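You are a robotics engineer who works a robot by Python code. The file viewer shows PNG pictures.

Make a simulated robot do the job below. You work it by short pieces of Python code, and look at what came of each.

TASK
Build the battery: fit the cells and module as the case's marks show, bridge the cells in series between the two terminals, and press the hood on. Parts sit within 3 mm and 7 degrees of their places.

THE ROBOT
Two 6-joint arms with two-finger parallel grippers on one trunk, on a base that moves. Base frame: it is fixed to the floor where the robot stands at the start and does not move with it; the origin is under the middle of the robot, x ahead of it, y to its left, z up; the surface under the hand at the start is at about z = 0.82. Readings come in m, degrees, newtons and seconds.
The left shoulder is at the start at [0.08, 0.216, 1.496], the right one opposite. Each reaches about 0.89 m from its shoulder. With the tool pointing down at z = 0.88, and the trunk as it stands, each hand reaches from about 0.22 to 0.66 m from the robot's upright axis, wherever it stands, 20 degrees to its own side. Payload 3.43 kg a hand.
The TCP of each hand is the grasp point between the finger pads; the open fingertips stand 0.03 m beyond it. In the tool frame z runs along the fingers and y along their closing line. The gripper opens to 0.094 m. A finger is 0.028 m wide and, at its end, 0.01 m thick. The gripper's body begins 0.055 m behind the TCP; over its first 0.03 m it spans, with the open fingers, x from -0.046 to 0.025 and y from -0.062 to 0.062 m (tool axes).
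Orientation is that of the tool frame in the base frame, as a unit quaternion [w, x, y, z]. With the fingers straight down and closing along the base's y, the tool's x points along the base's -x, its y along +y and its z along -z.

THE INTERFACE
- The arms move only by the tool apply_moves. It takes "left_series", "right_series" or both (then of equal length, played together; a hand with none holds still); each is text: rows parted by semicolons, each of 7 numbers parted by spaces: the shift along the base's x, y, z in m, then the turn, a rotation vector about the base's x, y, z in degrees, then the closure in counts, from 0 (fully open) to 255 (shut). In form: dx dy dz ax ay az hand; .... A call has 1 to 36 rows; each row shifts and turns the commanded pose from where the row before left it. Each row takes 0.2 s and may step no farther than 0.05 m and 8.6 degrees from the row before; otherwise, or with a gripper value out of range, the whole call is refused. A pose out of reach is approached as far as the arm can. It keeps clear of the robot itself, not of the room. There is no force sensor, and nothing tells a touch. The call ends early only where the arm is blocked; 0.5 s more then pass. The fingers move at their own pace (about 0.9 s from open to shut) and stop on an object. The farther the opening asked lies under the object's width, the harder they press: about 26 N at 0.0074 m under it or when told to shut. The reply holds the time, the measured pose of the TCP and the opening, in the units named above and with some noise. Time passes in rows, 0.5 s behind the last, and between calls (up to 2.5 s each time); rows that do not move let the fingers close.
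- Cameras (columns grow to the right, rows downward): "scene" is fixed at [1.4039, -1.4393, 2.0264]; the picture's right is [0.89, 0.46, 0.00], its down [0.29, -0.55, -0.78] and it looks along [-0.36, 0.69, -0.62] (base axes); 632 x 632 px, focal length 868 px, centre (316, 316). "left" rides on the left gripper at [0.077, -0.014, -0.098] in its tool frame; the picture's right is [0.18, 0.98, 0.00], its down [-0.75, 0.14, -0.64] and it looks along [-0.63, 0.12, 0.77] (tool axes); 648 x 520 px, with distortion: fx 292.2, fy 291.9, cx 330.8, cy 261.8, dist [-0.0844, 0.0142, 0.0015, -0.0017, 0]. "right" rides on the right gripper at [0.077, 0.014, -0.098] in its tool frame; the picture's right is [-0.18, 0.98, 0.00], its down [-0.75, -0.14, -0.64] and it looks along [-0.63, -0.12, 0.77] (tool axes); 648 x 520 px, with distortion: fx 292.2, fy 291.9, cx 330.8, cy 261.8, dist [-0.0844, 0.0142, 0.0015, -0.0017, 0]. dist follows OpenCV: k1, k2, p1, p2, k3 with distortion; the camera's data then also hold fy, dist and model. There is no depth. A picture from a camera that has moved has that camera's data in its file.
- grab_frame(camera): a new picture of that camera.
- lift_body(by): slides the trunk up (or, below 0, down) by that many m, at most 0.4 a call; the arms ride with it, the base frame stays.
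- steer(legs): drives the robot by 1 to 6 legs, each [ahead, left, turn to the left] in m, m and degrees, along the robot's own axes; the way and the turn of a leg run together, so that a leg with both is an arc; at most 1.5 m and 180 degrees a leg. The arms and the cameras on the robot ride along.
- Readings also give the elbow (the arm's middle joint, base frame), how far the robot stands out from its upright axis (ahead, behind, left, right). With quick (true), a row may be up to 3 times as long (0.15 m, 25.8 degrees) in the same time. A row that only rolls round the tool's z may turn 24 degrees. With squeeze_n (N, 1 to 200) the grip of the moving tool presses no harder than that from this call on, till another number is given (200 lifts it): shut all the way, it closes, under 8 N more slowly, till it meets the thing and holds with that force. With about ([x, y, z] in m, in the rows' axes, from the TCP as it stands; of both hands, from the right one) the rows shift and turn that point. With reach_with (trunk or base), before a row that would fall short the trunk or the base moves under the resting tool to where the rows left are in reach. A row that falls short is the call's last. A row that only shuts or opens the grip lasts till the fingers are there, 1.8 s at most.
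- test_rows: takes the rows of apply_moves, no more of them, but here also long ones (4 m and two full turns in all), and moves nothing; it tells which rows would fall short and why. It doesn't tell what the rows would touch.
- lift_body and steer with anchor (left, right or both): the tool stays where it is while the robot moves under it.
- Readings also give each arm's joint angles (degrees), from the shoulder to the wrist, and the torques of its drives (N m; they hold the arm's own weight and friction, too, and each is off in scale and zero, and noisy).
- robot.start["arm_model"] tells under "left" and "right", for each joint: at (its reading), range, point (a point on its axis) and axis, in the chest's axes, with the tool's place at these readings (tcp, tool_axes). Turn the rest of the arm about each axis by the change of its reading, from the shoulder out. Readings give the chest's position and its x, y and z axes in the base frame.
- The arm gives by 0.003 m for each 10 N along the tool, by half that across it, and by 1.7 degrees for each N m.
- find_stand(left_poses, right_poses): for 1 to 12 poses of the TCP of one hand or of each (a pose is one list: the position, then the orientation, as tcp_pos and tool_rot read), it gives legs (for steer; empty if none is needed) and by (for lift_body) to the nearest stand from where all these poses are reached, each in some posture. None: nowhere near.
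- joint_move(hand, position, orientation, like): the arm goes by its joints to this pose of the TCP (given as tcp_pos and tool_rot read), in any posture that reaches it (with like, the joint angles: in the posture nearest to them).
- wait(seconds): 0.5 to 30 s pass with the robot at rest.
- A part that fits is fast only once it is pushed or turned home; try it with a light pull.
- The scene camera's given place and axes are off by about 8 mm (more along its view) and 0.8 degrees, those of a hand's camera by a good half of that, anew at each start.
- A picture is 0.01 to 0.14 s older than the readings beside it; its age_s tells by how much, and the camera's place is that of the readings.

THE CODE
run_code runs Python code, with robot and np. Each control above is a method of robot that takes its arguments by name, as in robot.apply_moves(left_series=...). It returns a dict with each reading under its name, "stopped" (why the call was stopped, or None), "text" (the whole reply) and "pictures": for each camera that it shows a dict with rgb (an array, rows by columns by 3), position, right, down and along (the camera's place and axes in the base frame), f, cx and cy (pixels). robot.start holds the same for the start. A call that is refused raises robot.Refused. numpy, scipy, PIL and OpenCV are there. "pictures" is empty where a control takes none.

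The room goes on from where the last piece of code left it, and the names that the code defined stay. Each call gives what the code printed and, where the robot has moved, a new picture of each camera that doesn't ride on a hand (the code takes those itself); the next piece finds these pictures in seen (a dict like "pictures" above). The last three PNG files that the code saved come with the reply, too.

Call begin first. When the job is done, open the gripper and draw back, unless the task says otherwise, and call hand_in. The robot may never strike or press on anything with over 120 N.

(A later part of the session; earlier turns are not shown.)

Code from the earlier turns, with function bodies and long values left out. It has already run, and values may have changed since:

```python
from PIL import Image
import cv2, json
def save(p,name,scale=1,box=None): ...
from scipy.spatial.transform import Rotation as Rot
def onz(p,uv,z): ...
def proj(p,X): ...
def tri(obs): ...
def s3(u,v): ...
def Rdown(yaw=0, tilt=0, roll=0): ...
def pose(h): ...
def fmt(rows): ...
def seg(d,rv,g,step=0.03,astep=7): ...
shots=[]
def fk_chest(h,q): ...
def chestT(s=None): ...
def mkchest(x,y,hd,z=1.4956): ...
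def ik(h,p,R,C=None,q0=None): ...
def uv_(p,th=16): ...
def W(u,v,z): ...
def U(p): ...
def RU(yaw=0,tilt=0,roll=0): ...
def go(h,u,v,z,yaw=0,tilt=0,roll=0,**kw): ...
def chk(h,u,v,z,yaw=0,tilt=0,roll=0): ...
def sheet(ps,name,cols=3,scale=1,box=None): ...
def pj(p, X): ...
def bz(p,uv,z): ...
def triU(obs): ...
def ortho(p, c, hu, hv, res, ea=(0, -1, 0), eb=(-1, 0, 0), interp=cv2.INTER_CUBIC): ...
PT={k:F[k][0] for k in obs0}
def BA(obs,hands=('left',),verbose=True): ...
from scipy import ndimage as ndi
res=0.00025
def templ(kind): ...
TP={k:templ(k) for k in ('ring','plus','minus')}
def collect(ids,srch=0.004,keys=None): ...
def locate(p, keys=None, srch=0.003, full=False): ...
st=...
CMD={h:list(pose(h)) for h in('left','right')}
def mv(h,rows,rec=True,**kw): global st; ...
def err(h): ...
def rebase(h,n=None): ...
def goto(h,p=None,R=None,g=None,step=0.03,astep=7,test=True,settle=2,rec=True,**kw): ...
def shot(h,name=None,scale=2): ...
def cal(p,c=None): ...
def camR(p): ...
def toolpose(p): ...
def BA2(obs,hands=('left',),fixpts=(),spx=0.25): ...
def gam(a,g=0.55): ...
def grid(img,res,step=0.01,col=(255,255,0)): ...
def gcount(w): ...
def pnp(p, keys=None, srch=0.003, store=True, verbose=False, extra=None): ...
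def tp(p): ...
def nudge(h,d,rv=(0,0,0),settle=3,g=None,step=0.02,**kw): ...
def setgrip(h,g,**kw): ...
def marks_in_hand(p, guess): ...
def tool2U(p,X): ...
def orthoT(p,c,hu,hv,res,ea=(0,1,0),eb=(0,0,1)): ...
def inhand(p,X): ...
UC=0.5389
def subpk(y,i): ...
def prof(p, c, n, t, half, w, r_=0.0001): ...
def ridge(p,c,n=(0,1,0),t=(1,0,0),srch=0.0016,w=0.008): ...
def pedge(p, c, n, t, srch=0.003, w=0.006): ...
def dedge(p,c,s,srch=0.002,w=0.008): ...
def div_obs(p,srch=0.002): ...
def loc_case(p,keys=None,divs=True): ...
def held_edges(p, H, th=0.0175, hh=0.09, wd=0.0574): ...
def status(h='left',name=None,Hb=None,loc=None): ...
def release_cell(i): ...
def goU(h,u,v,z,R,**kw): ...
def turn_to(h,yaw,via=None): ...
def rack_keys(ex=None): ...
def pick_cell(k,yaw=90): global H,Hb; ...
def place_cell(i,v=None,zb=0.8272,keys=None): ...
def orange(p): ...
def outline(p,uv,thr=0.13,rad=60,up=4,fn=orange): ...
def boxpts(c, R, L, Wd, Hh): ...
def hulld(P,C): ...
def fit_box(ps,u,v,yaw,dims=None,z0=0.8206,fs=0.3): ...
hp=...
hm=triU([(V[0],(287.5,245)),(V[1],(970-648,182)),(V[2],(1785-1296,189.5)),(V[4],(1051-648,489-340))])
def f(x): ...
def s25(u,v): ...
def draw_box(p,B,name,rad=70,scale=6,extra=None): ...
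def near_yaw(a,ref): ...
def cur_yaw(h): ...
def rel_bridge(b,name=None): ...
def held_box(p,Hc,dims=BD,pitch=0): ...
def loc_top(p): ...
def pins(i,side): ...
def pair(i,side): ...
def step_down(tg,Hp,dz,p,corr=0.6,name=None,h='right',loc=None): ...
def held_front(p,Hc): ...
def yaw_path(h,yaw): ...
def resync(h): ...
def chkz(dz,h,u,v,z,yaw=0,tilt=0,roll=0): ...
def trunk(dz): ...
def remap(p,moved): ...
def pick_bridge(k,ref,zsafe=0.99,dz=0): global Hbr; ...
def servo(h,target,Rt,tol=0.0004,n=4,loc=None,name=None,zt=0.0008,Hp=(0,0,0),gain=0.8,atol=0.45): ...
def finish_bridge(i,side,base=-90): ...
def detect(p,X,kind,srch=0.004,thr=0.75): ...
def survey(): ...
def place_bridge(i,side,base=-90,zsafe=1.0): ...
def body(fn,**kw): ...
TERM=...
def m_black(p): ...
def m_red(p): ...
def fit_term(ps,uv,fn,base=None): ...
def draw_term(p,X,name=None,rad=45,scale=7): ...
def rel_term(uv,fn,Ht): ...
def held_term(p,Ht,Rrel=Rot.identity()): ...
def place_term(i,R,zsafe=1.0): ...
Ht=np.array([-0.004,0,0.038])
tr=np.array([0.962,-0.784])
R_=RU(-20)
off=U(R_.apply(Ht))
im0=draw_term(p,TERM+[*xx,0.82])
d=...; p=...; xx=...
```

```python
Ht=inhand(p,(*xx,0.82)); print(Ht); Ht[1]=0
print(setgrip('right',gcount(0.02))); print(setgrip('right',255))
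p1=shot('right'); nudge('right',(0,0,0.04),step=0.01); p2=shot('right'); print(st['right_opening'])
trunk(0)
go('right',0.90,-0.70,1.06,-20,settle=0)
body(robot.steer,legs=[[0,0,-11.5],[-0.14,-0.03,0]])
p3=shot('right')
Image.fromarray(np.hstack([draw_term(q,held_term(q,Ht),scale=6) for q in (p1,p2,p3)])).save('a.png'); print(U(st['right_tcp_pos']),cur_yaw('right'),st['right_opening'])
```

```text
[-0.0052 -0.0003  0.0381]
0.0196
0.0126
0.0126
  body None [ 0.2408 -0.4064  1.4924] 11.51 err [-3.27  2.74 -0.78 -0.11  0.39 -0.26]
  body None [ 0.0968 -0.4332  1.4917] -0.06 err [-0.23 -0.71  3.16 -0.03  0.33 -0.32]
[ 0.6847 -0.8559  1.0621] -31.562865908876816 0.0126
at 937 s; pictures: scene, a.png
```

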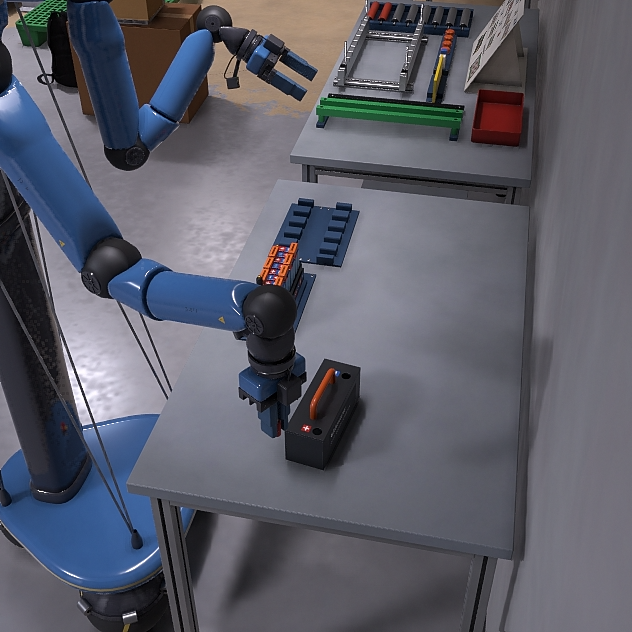

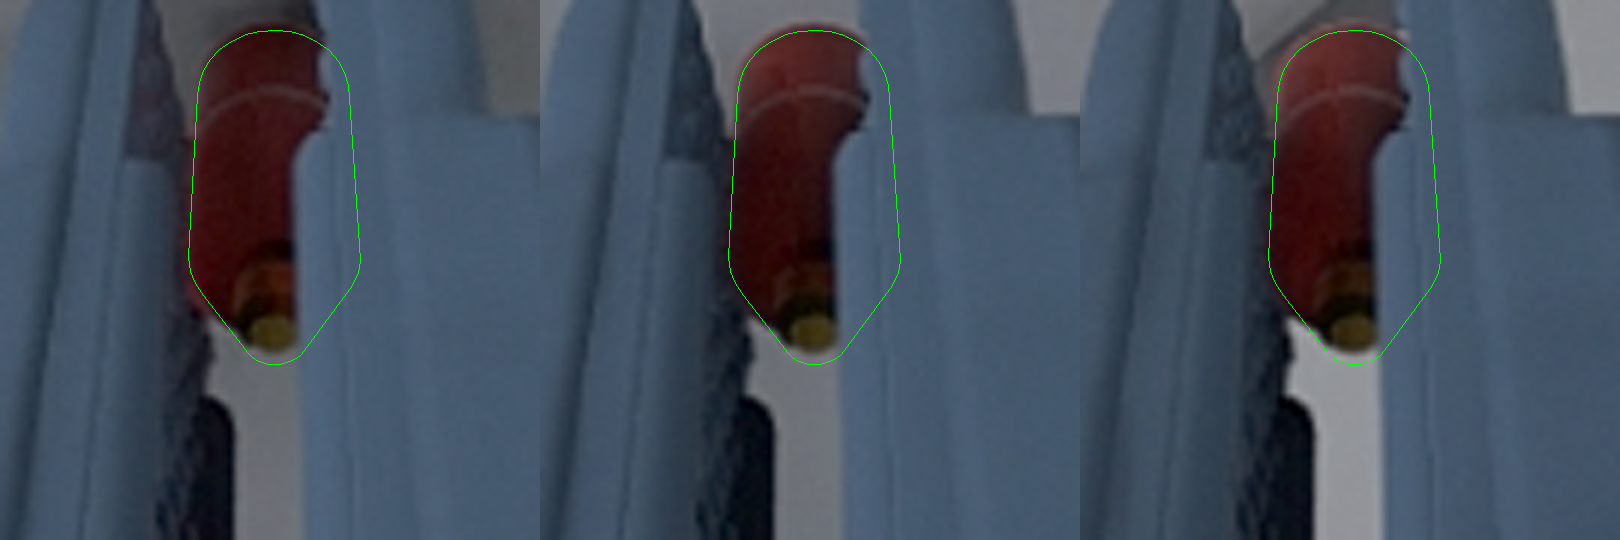

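```python
Ht=np.array([-0.0049,0,0.0382])
go('right',0.66,-0.80,1.02,-31,settle=0); go('right',0.62,-0.45,1.02,-60,settle=0); go('right',0.52,-0.205,1.02,-90,settle=2); print(st['right_joint angles'])
p4=shot('right')
def place_term(i,R):
    tg=pins(i,-1); off=U(R.apply(Ht))
    goU('right',tg[0]-off[0],tg[1]-off[1],0.96-off[2],R,settle=0)
    goU('right',tg[0]-off[0],tg[1]-off[1],0.942-off[2],R,settle=3,step=0.01)
    p=shot('right'); print(loc_top(p)); e=tg-tool2U(p,Ht); assert abs(e[:2]).max()<0.009; nudge('right',(e[0]*0.8,e[1]*0.8,-0.003))
    p=servo('right',(tg[0],tg[1],0.9325),R,loc=loc_top,Hp=Ht,tol=0.0005,zt=0.0012,n=6,name='c.png')
    return p,tg
p,tg=place_term(0,RU(-90))
Image.fromarray(np.hstack([draw_term(q,held_term(q,Ht),scale=6) for q in (p3,p4,p)])).save('a.png')
```

```text
[-52.5, 35.9, 0.0, 61.5, 0.4, -97.4, 142.6]
(4, 0.12)
  servo (5, 0.17) err mm [ 0.13  0.76 -5.91] deg [-0.25 -0.17 -0.  ]
  servo (4, 0.09) err mm [ 0.73 -0.23 -0.57] deg [-0.29 -0.29  0.1 ]
  servo (4, 0.13) err mm [-0.63 -0.6  -0.13] deg [-0.26 -0.26  0.02]
  servo (5, 0.24) err mm [ 0.18 -0.71 -0.  ] deg [-0.26 -0.18  0.02]
  servo (4, 0.14) err mm [-0.39  0.27  0.63] deg [-0.28 -0.26  0.01]
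at 950 s; pictures: scene, c.png, a.png
```

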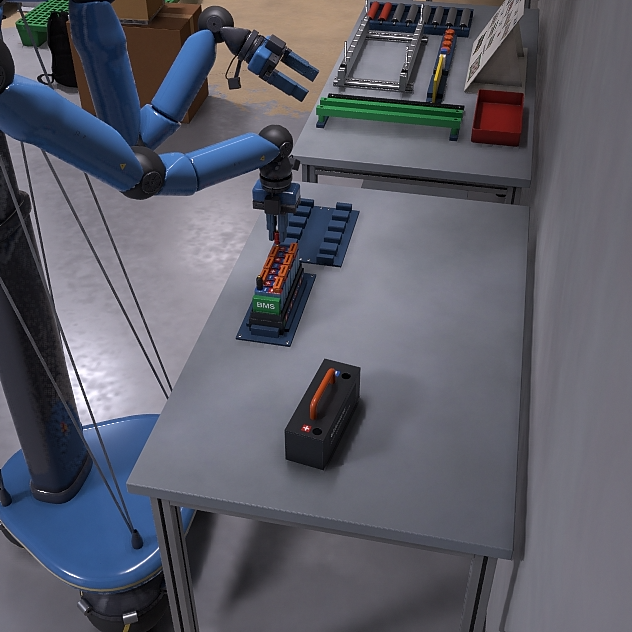

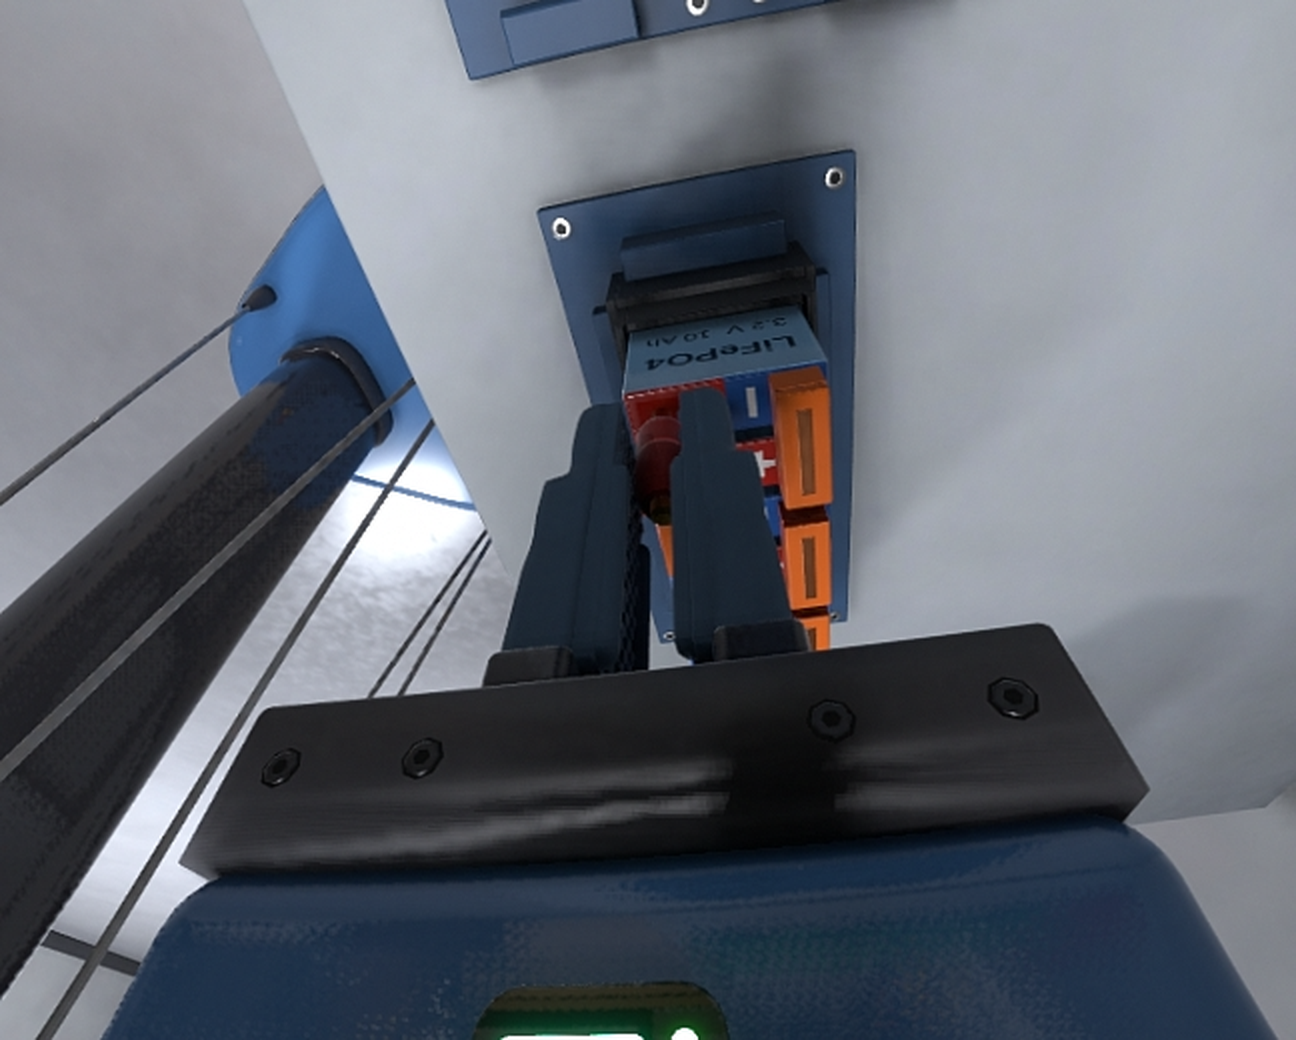

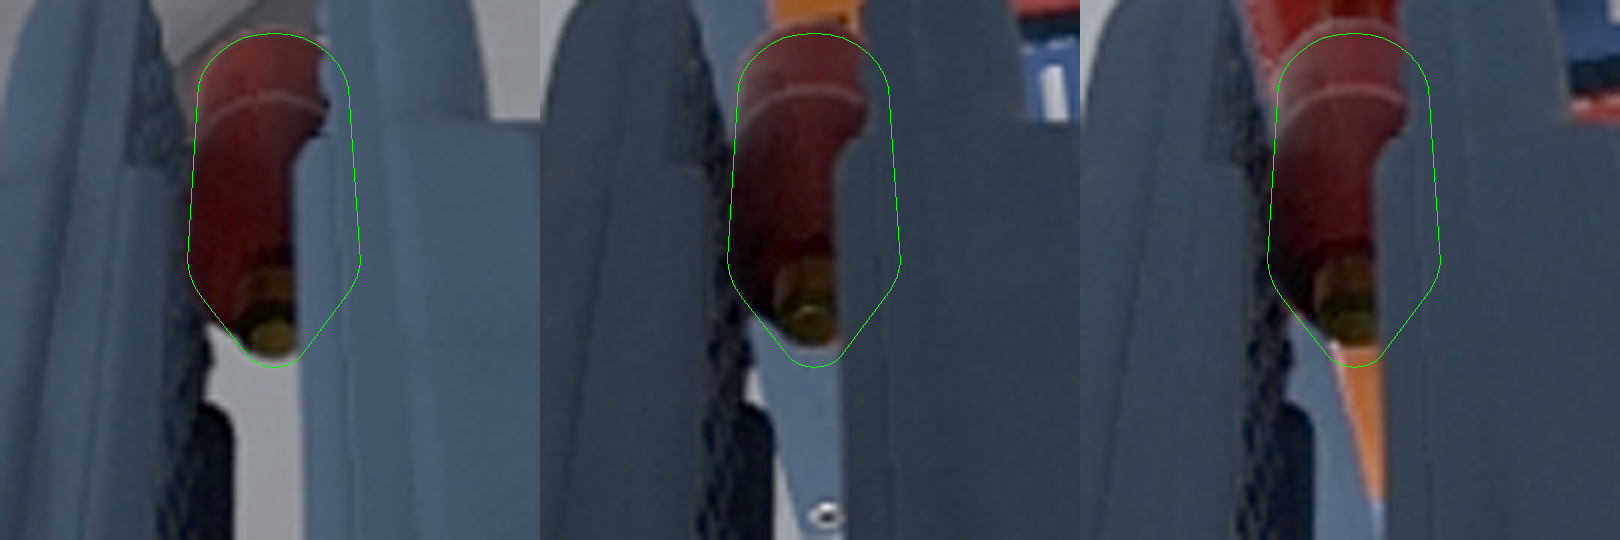

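```python
Ht=Ht+[0.0001,0,0.0012]
lag0=tp(p)[0][2]-U(CMD['right'][0])[2]
for dz in (-0.003,-0.003,-0.003):
    p=step_down(tg,Ht,dz,p); assert tp(p)[0][2]-U(CMD['right'][0])[2]-lag0<0.003,'blocked'
p=step_down(tg,Ht,-(tool2U(p,Ht)[2]-tg[2])-0.003,p); p=step_down(tg,Ht,-0.003,p,corr=0); off=tool2U(p,Ht)-tg; assert off[2]<0.002,off
p=step_down(tg,Ht,0.006,p,corr=0)
setgrip('right',gcount(0.023)); nudge('right',(0,0,0.03),step=0.006,settle=0); nudge('right',(0,0,0.035),step=0.015,g=gcount(0.05))
qs=[]
for v in [(0.555,-0.29,1.03,0,0,0),(0.47,-0.30,1.0,0,-35,0),(0.47,-0.36,1.0,0,-35,0)]:
    go('right',*v,settle=3,g=0); q=shot('right'); print(loc_top(q)); qs.append(q)
Image.fromarray(np.vstack([np.hstack([draw_term(q,TERM+t_,rad=40,scale=6)[:480,:480] for q in qs]) for t_ in (tg,pins(7,-1))])).save('a.png')
save(qs[1],'b.png',3,(100,0,560,330))
```

```text
dz -3.0 (5, 0.18) off mm [-1.3  -1.09 10.92] rot [ 0.24  0.26 -0.15] lag [-0.  -0.5 -0.8] tq [-1.23, 21.21, -1.89, 10.15, -0.1, -0.18] 0.0126
  dz -3.0 (5, 0.19) off mm [-0.28 -1.64  7.78] rot [ 0.25  0.18 -0.04] lag [ 0.2 -1.7 -0.9] tq [-1.32, 21.0, -1.81, 10.11, -0.14, -0.12] 0.0126
  dz -3.0 (5, 0.2) off mm [-0.34 -0.16  5.32] rot [ 0.3   0.19 -0.02] lag [-0.1 -1.2 -0.4] tq [-1.32, 20.55, -1.87, 10.3, -0.12, -0.15] 0.0126
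  dz -8.3 (4, 0.23) off mm [ 0.54 -0.57 -0.67] rot [0.33 0.01 0.02] lag [ 0.5 -1.8  1.9] tq [-1.19, 18.04, -1.75, 8.14, -0.21, 0.22] 0.0126
  dz -3.0 (4, 0.29) off mm [ 0.47 -0.12 -0.38] rot [ 0.31 -0.11 -0.  ] lag [ 0.4 -1.3  5.2] tq [-1.9, 14.27, -1.84, 5.9, 0.1, 0.39] 0.0126
  dz 6.0 (4, 0.22) off mm [ 0.45 -0.1  -0.57] rot [0.3  0.04 0.  ] lag [ 0.4 -1.3 -1. ] tq [-1.39, 20.74, -1.9, 10.05, -0.15, -0.09] 0.0126
(20, 0.21)
Traceback (most recent call last):
  File "code83", line 11, in <module>
    go('right',*v,settle=3,g=0); q=shot('right'); print(loc_top(q)); qs.append(q)
    ~~^^^^^^^^^^^^^^^^^^^^^^^^^
  File "code8", line 3, in go
    def go(h,u,v,z,yaw=0,tilt=0,roll=0,**kw): return goto(h,W(u,v,z),RU(yaw,tilt,roll),**kw)
                                                     ~~~~^^^^^^^^^^^^^^^^^^^^^^^^^^^^^^^^^^^
  File "code14", line 26, in goto
    if 'every row is in reach' not in t['text']: raise RuntimeError(t['text'])
                                                 ^^^^^^^^^^^^^^^^^^^^^^^^^^^^^
RuntimeError: right hand would fall short: row 5, 6 (row 5: the arm would meet the robot's body; short by 0.011 m and 4.0 degrees; no clear posture reaches the last pose from here; it does with the base 0.0 m ahead and 0.1 to the left; it does with the tool turned by [6.0, 13.0, 6.0] degrees about the base axes; with reach_with the robot looks for a place from which the rows are in reach)
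at 965 s; pictures: scene
```

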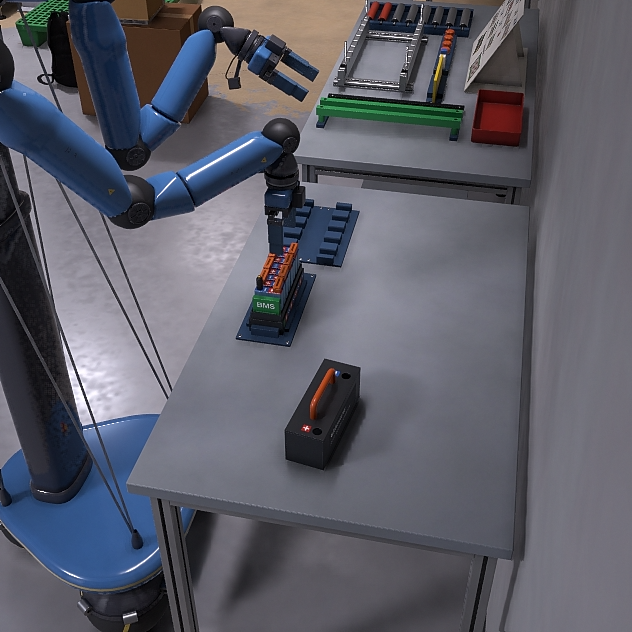

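```python
for v in [(0.53,-0.33,1.02,30,-20,0),(0.50,-0.42,1.02,35,-35,0)]:
    go('right',*v,settle=3,g=0); q=shot('right'); print(loc_top(q)); qs.append(q)
def overlay_all(q,name,scale=3):
    im=cv2.resize(q['rgb'],None,fx=scale,fy=scale,interpolation=cv2.INTER_CUBIC); allp=[]
    for i in range(7):
        t_,dy=pair(i,1 if i%2==0 else -1); B=boxpts(t_,Rot.from_euler('z',90+dy*0.8,degrees=True),0.0372,0.0136,0.0133); uv=((pj(q,B)+0.5)*scale).astype(np.int32); allp.append(uv)
        cv2.polylines(im,[uv[[1,3,7,5]]],True,(0,255,0),1)
    for t_ in (pins(0,-1),pins(7,-1)):
        uv=((pj(q,TERM+t_)+0.5)*scale).astype(np.int32); cv2.polylines(im,[cv2.convexHull(uv)],True,(0,255,0),1); allp.append(uv)
    a=np.vstack(allp); lo=np.maximum(a.min(0)-120,0); hi=a.max(0)+120
    Image.fromarray(im[lo[1]:hi[1],lo[0]:hi[0]]).save(name)
overlay_all(qs[0],'a.png',4); overlay_all(qs[1],'b.png',4); overlay_all(qs[2],'c.png',5)
```

```text
(10, 0.15)
(8, 0.12)
at 969 s; pictures: scene, a.png, b.png, c.png
```

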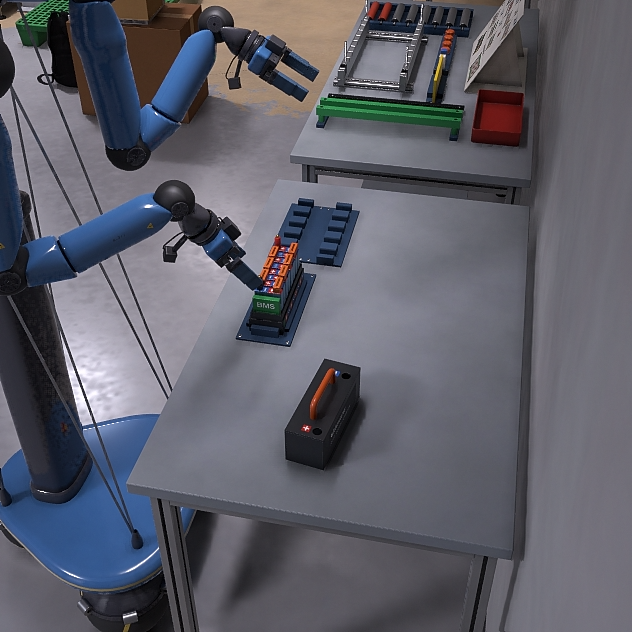

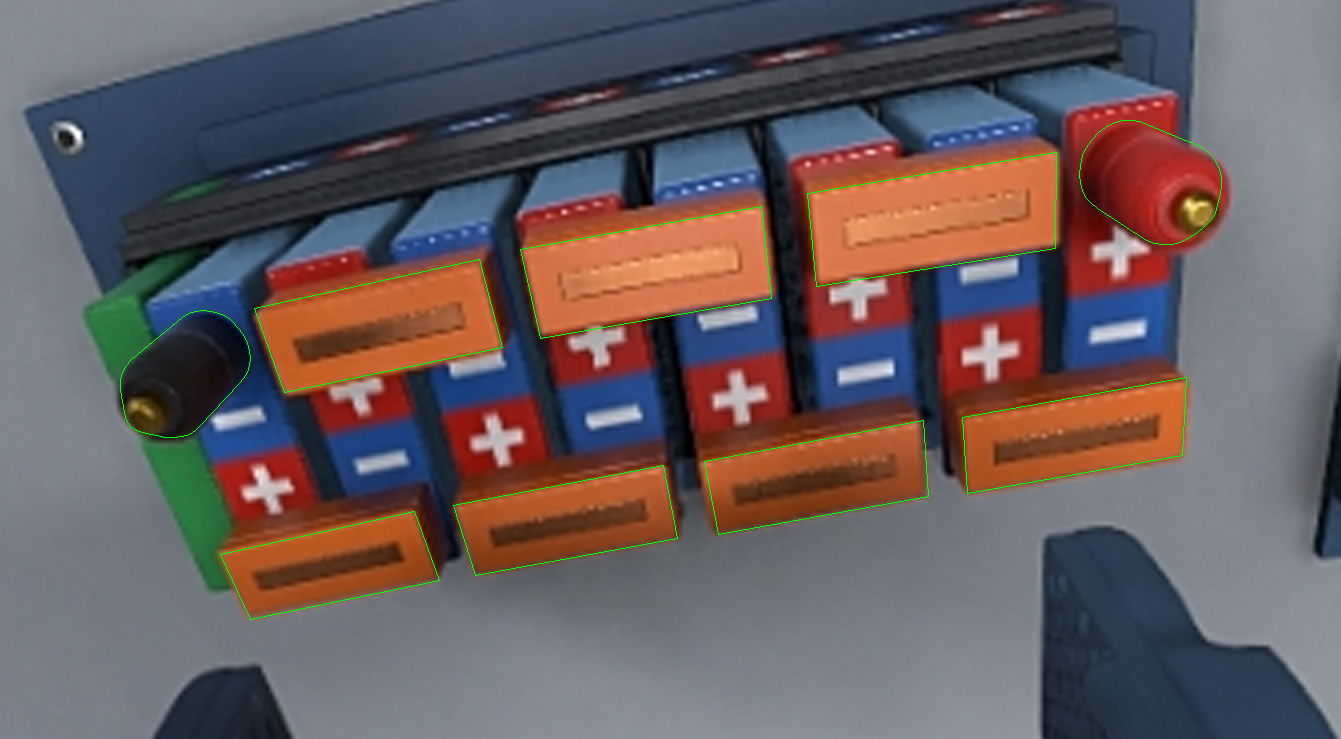

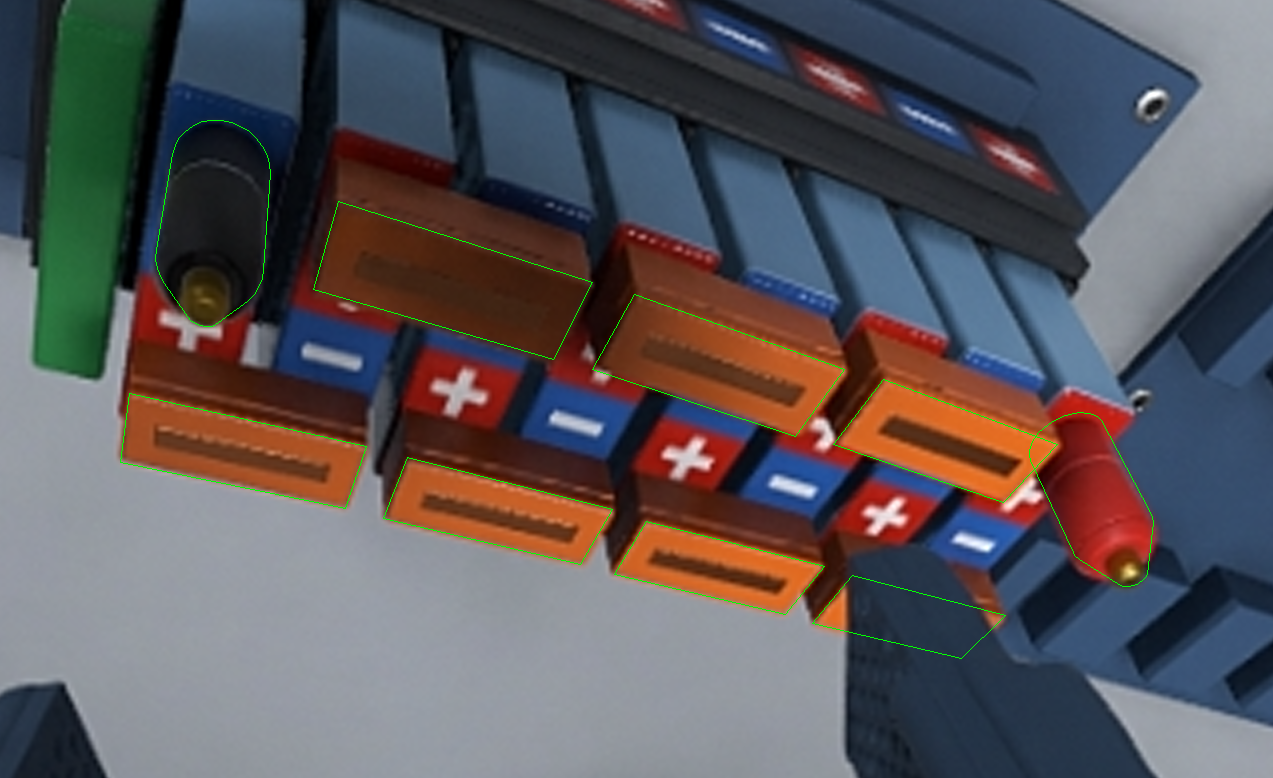

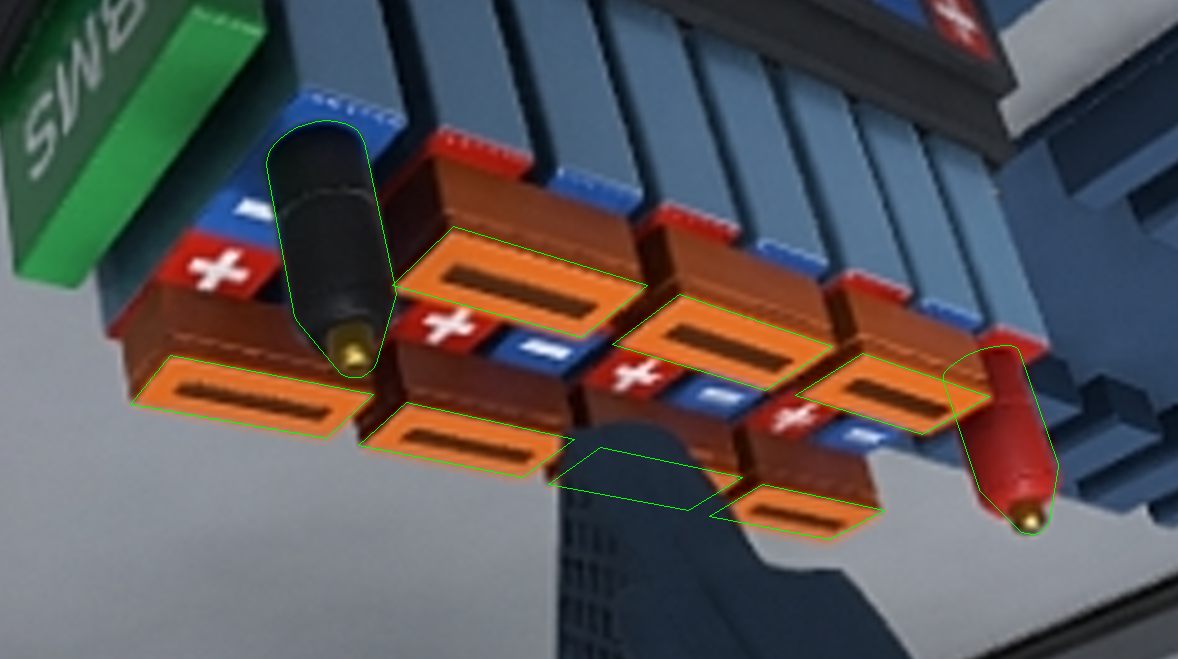

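```python
go('right',0.55,-0.45,1.02,20,0,settle=0)
n0=len(shots)
for v in [(0.68,-0.63,1.03,0,0,0),(0.72,-0.63,1.08,0,0,0),(0.72,-0.62,1.06,45,0,0),(0.715,-0.57,1.08,82,0,0),(0.715,-0.635,1.02,82,0,0),(0.71,-0.66,1.06,0,0,0),(0.715,-0.65,1.06,-45,0,0),(0.705,-0.70,1.08,-98,0,0),(0.715,-0.635,1.02,-98,0,0),(0.64,-0.63,1.02,-8,0,0),(0.60,-0.63,0.96,-8,-25,0)]:
    go('right',*v,settle=4); q=shot('right')
idh=list(range(n0,len(shots)))
go('right',0.62,-0.63,1.02,0,0)
sheet([shots[i] for i in idh],'a.png',3,1,(0,0,648,340))
```

```text
goto err [-0.4678 -2.5182 -2.69    0.0634  0.4542 -0.0289]
goto err [-1.1977 -5.2632 -2.61   -0.3504 -0.0914 -0.2826]
goto err [ 1.7801 -1.5988 -1.97   -0.1952  0.2586 -0.2717]
goto err [ 0.6098  1.8123 -3.      0.3171 -0.0671 -0.3581]
at 997 s; pictures: scene, a.png
```

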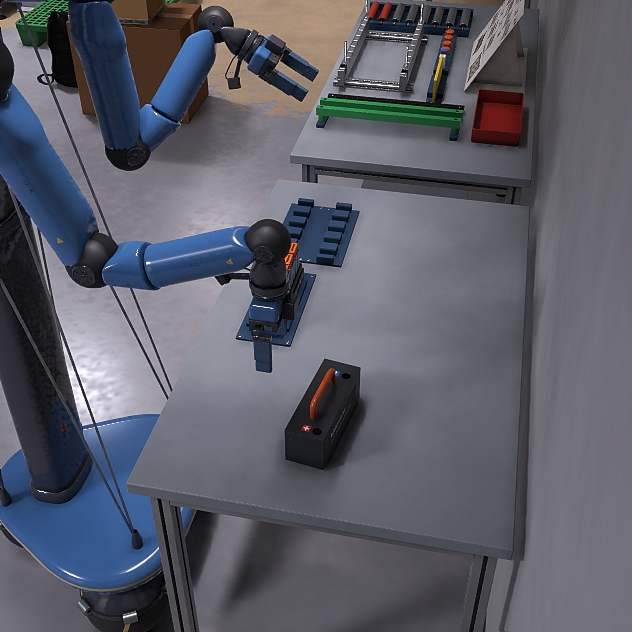

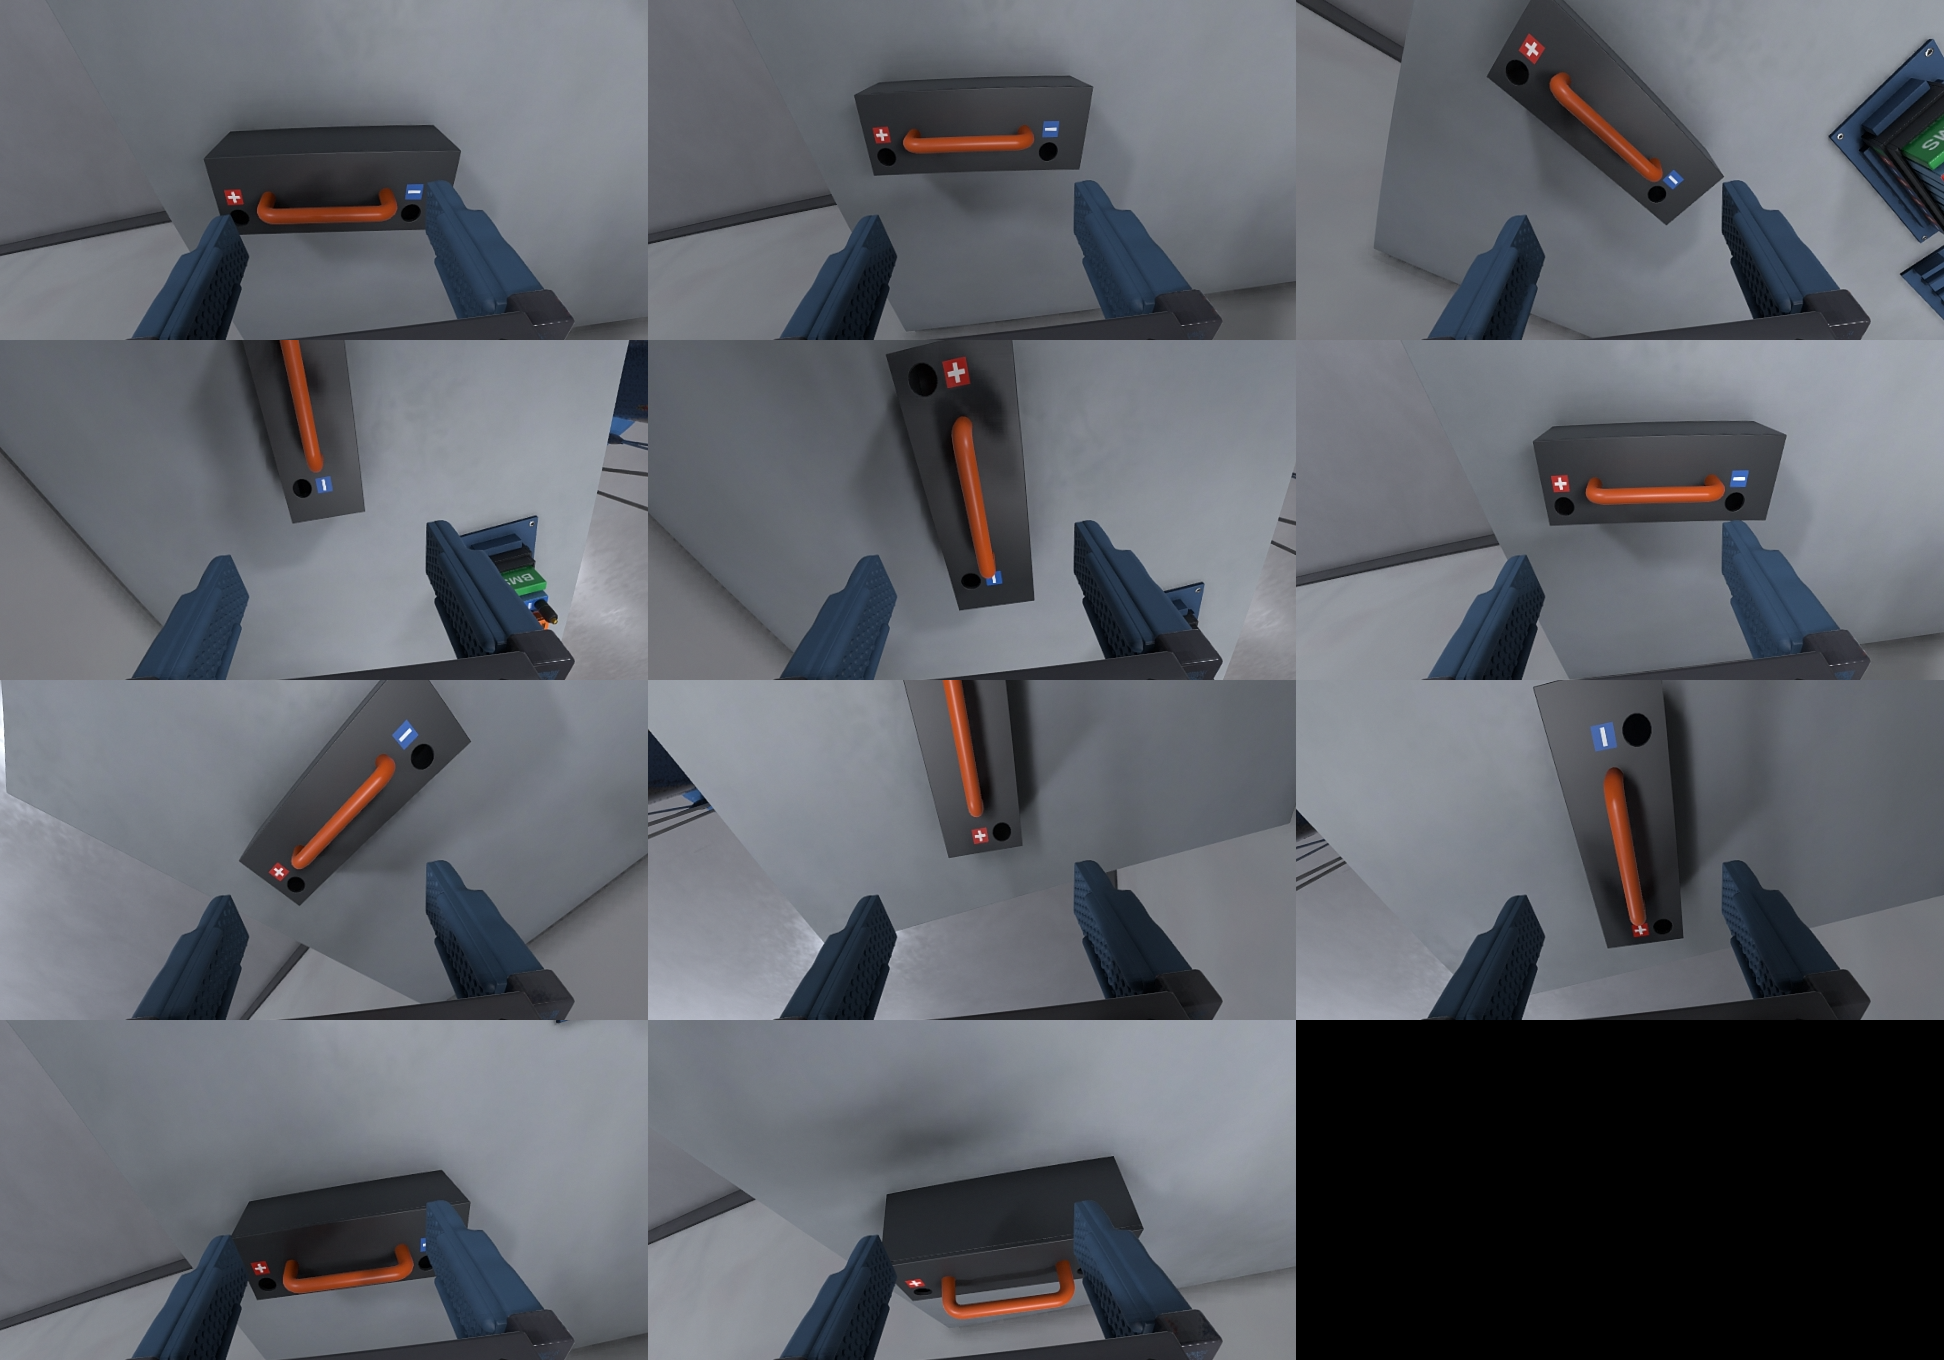

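```python
def mk_t(kind):
    n=int((0.0105 if kind=='hole' else 0.007)/res); a=np.arange(-n,n+1)*res; A,B=np.meshgrid(a,a)
    if kind=='hole': t=(np.hypot(A,B)>0.0083)*1.
    if kind=='hplus': t=(((abs(A)<0.0055)&(abs(B)<0.0013))|((abs(B)<0.0055)&(abs(A)<0.0013)))*1.
    if kind=='hminus': t=((abs(A)<0.0055)&(abs(B)<0.0014))*1.
    return ndi.gaussian_filter(t,0.0006/res).astype(np.float32)
for k in('hole','hplus','hminus'): TP[k]=mk_t(k)
def detect2(p,X,kind,el,srch=0.004,thr=0.8):
    uv=pj(p,X)
    if not(10<uv[0]<638 and 10<uv[1]<420): return None
    ea=np.array(el,float); eb=np.cross([0,0,1],ea); eb/=np.linalg.norm(eb)
    t=TP[kind]; o=ortho(p,X,(t.shape[0]//2)*res+srch,(t.shape[1]//2)*res+srch,res,ea,eb).astype(np.float32)
    g=o.min(2) if kind!='hole' else np.log(o.mean(2)+15)
    m=cv2.matchTemplate(np.ascontiguousarray(g),t,cv2.TM_CCOEFF_NORMED); i,j=np.unravel_index(m.argmax(),m.shape)
    if m[i,j]<thr or i in(0,m.shape[0]-1) or j in (0,m.shape[1]-1): return None
    return pj(p,np.array(X)+(subpk(m[:,j],i)-m.shape[0]//2)*res*eb+(subpk(m[i],j)-m.shape[1]//2)*res*ea)
el=(hm[0]-hp[0])*[1,1,0]; el/=np.linalg.norm(el); en=np.array([el[1],-el[0],0])
HK={'hp':'hplus','hm':'hminus','op':'hole','om':'hole'}
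PT['hp']=hp[0].copy(); PT['hm']=hm[0].copy(); PT['op']=hp[0]+0.0205*en; PT['om']=hm[0]+0.0205*en
for it in range(2):
    oh={k:[(i,d) for i in idh if (d:=detect2(shots[i],PT[k],HK[k],el,0.004,0.86)) is not None] for k in HK}
    BA2(oh,hands=())
for k in HK: print(k,len(oh[k]),PT[k])
HP={k:PT.pop(k) for k in HK}
el=(HP['om']+HP['hm']-HP['op']-HP['hp'])*[1,1,0]; print(np.linalg.norm(el)/2); el/=np.linalg.norm(el); en=np.array([el[1],-el[0],0]); print(np.degrees(np.arctan2(el[1],el[0])))
zt=np.mean([HP[k][2] for k in HK]); c0=(HP['op']+HP['om'])/2-0.019*en+0.00775*el; c0[2]=zt; print(c0)
Image.fromarray(np.vstack([grid(gam(ortho(shots[i],c0,0.045,0.115,0.00015,ea=el,eb=en),0.7),0.00015) for i in (idh[1],idh[5])])).save('a.png')
Image.fromarray(np.vstack([grid(gam(ortho(shots[idh[10]],c0+[0,0,0.015],0.035,0.115,0.00015,ea=el,eb=(0,0,-1)),0.7),0.00015),grid(gam(ortho(shots[idh[10]],c0-0.0375*en-[0,0,0.04],0.05,0.115,0.00015,ea=el,eb=(0,0,-1)),0.7),0.00015)])).save('b.png')
```

```text
px rms 0.11067535711018292 36
view corr sd [0.6282 0.6047 0.4259 0.0565 0.0548 0.0392]
px rms 0.11257357100111827 36
view corr sd [0.6288 0.6055 0.4303 0.0567 0.055  0.0395]
hp 10 [ 0.7014 -0.7191  0.8981]
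hm 8 [ 0.7241 -0.5669  0.8986]
op 10 [ 0.7219 -0.7222  0.8972]
om 8 [ 0.7449 -0.57    0.8972]
0.15393249734564202
81.44785930148079
[ 0.7158 -0.6356  0.8978]
at 997 s; pictures: a.png, b.png
```

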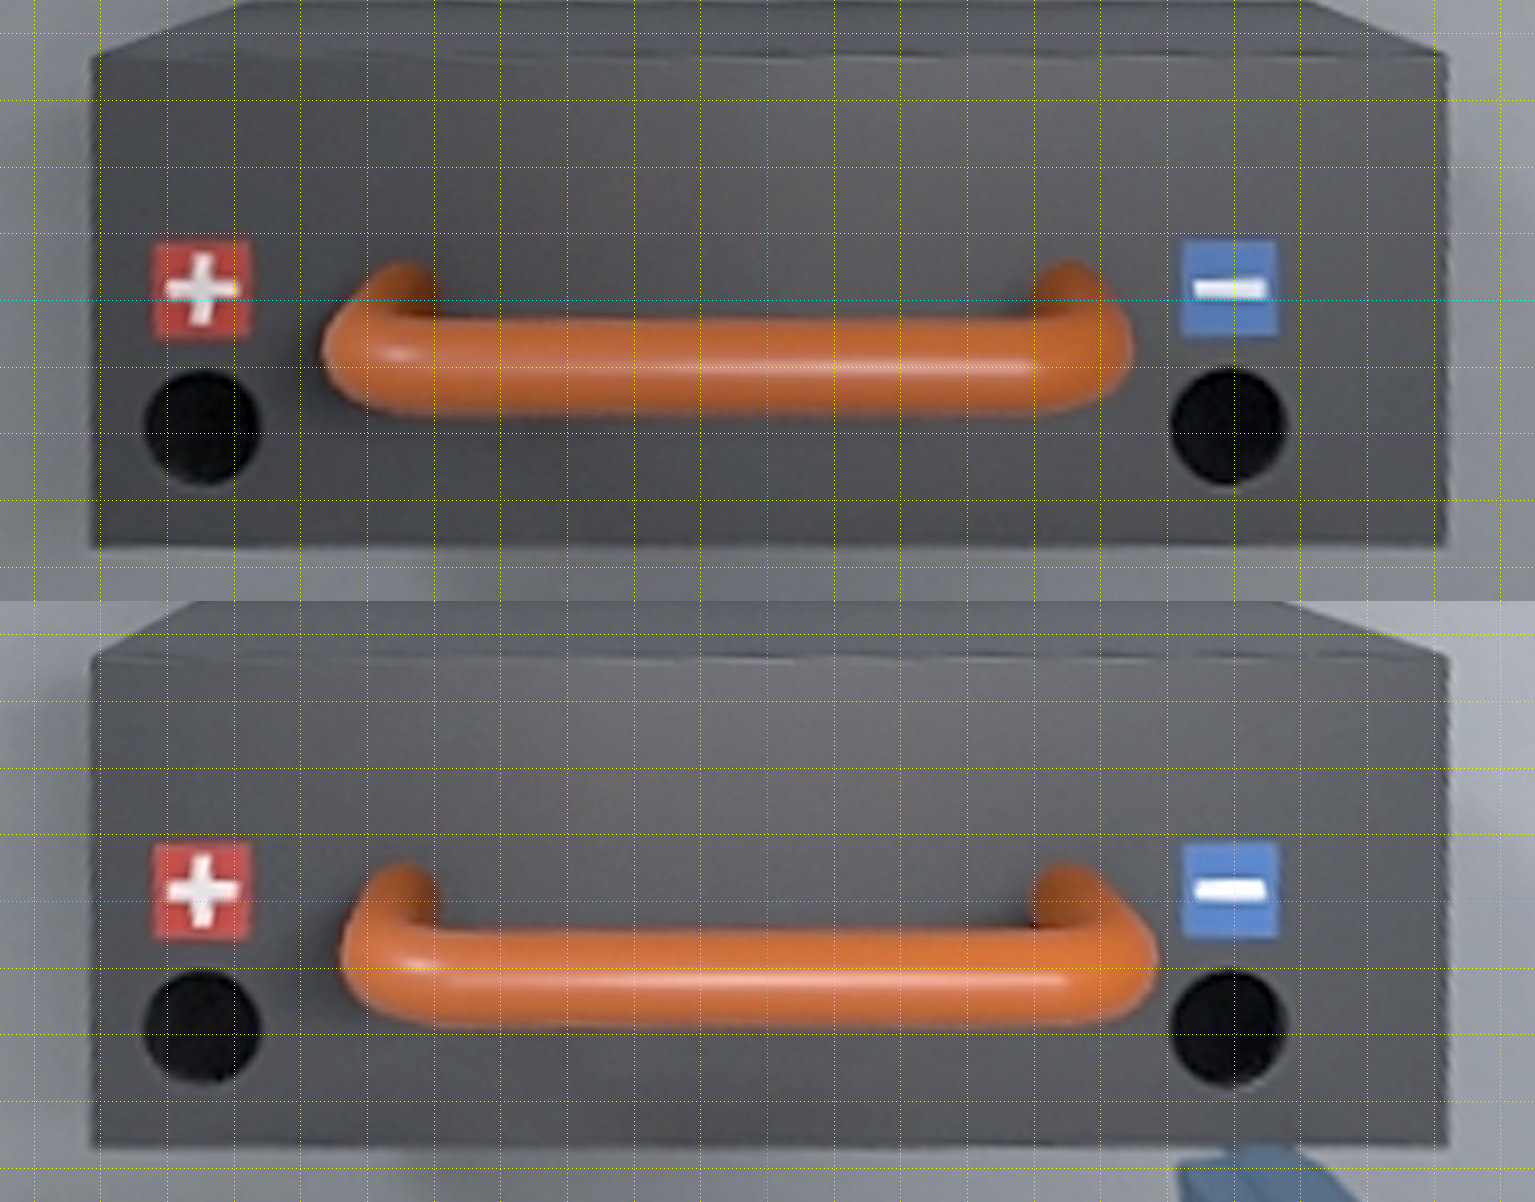

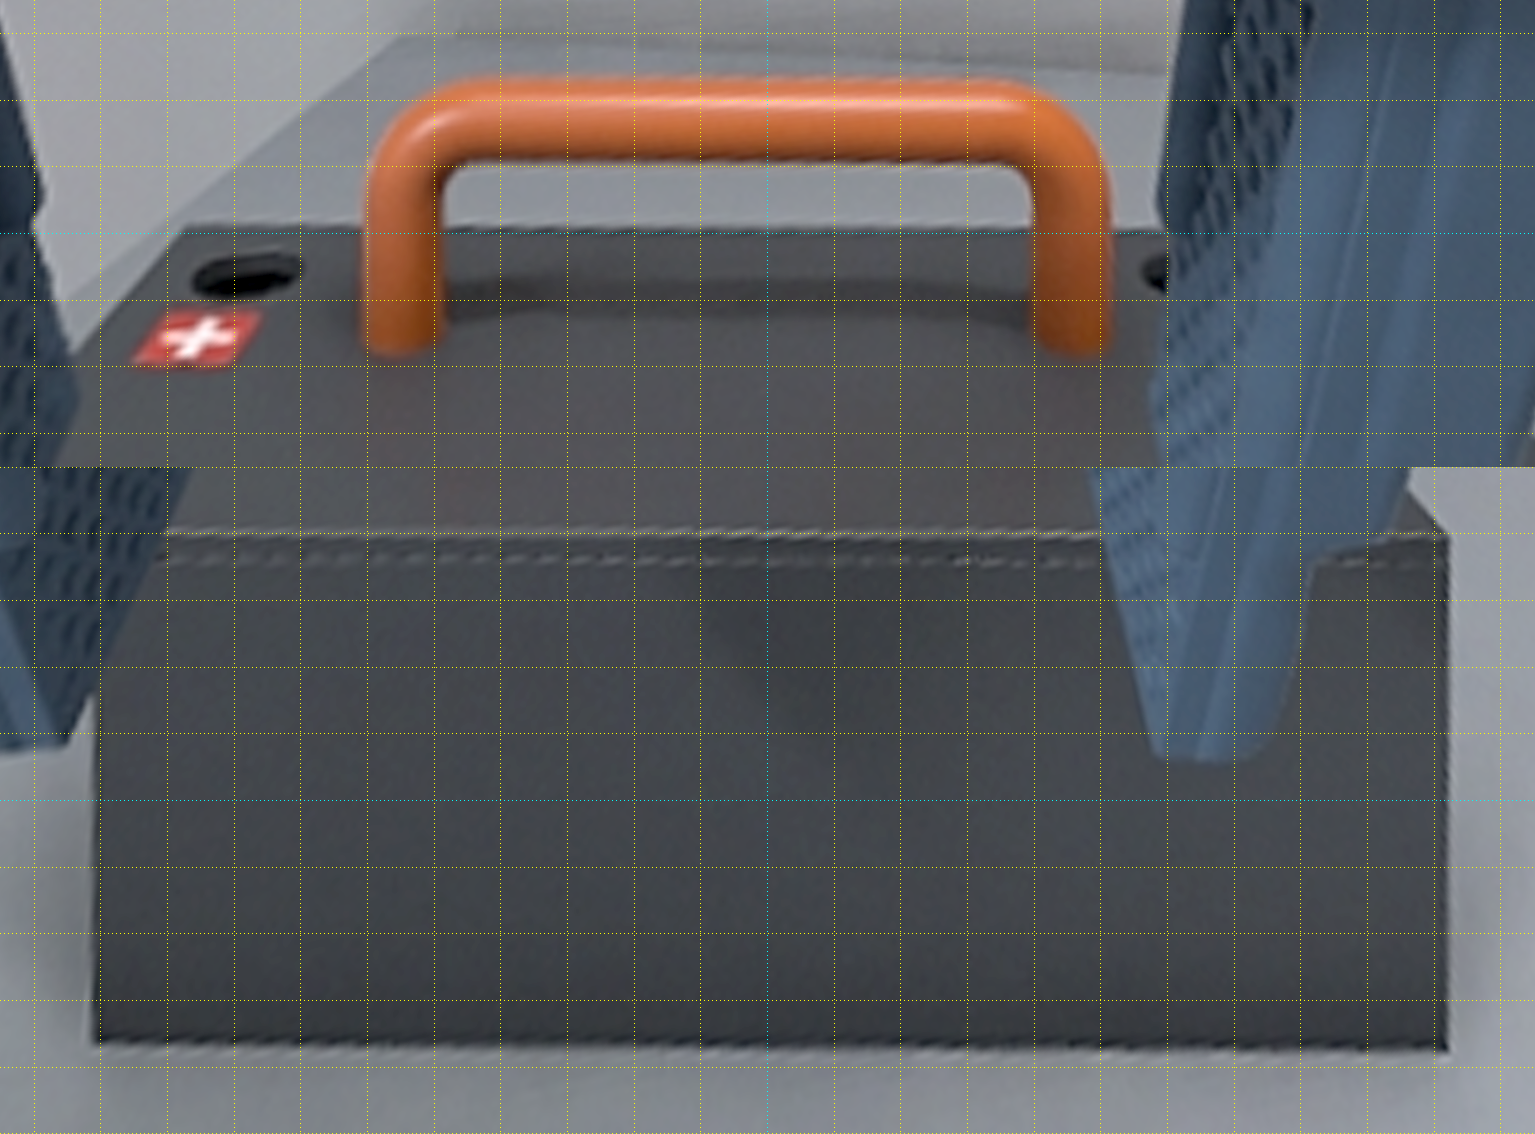

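```python
HC=c0+0.0004*el+0.0002*en  # centre of the hood's top
HL={k:np.array([(HP[k]-HC)@el,(HP[k]-HC)@en,HP[k][2]-HC[2]]) for k in HP}; print(HL)
ims=[grid(gam(ortho(shots[i],(UC-0.0368,-0.295,0.855),0.03,0.115,0.00015,ea=(0,-1,0),eb=(0,0,-1)),0.55),0.00015) for i in (65,7)]
ims+=[grid(gam(ortho(shots[i],(UC,-0.295,0.8605),0.045,0.115,0.00015),0.5),0.00015) for i in (71,)]
Image.fromarray(np.vstack(ims)).save('a.png')
for v in [(0.43,-0.08,1.02,-55,-38,0),(0.47,-0.05,1.0,-70,-40,0),(0.54,-0.03,1.0,-90,-40,0),(0.50,-0.04,1.0,-78,-42,0)]: print(v,chk('left',*v))
for z in (0.97,1.09): print(chk('right',UC,-0.295,z,-90),chk('right',UC,-0.295,z,90))
for z in (0.942,1.09): print(chk('right',HC[0],HC[1],z,81.4),chk('right',HC[0],HC[1],z,-98.6))
print([np.round(U(q['d'][:3])*1000,1) for q in shots[n0-16:n0] if 'd' in q])
```

```text
{'hp': array([-0.0851, -0.002 ,  0.0003]), 'hm': array([ 0.0688, -0.0021,  0.0008]), 'op': array([-0.0851,  0.0187, -0.0005]), 'om': array([ 0.0688,  0.0189, -0.0006])}
(0.43, -0.08, 1.02, -55, -38, 0) (array([  53.6,   -8.1,    0. ,  114.2,   39.7, -114.1,  -94.4]), 0.0, 0.9)
(0.47, -0.05, 1.0, -70, -40, 0) (array([  50. ,    4.2,    0. ,   96.6,   38.8, -117.3, -106.7]), 0.0, -2.3)
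(0.54, -0.03, 1.0, -90, -40, 0) (array([  41.7,   20.8,    0. ,   74. ,   33.5, -119.3, -121.3]), 0.0, -4.3)
(0.5, -0.04, 1.0, -78, -42, 0) (array([  47. ,   11.6,    0. ,   86.4,   38.8, -118.8, -112. ]), 0.0, -3.8)
(array([-44.6,  24.9,   0. ,  70.9,   0. , -95.8, 134.6]), 0.0, 19.2) (array([-44.6,  24.9,   0. ,  70.9,   0. , -95.8, -45.4]), 0.0, 19.2)
(array([ -44.6,   28.2,    0. ,   87.5,    0. , -115.7,  134.6]), 0.0, -0.7) (array([ -44.6,   28.2,    0. ,   87.5,    0. , -115.7,  -45.4]), 0.0, -0.7)
(array([ -1.6,  32. ,   0. ,  54.2,   0. , -86.2, -79.8]), 0.0, 28.8) (array([ -1.6,  32. ,   0. ,  54.2,   0. , -86.2, 100.2]), 0.0, 28.8)
(array([  -1.6,   33.2,    0. ,   78.8,    0. , -112.1,  -79.8]), 0.0, 2.9) (array([  -1.6,   33.2,    0. ,   78.8,    0. , -112.1,  100.2]), 0.0, 2.9)
[array([ 0.8, -0.4, -1.1]), array([1. , 0. , 0.3]), array([-0.2, -0.7, -0.2]), array([-0.1, -0.2,  0.2]), array([-0.8, -0.5, -0.9]), array([0. , 0.6, 0.1]), array([0.5, 1.7, 0.6]), array([-0.8, -0.7, -0.1]), array([-0.8, -1.1, -0. ]), array([-1. ,  0.2, -0. ]), array([0.4, 0.5, 0.9]), array([-1.1, -0.5,  0.1]), array([ 1.1, -0.1,  0.6]), array([ 0.1, -0.3, -0.7]), array([-0.4,  0.1,  0.8])]
at 997 s; pictures: a.png
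```

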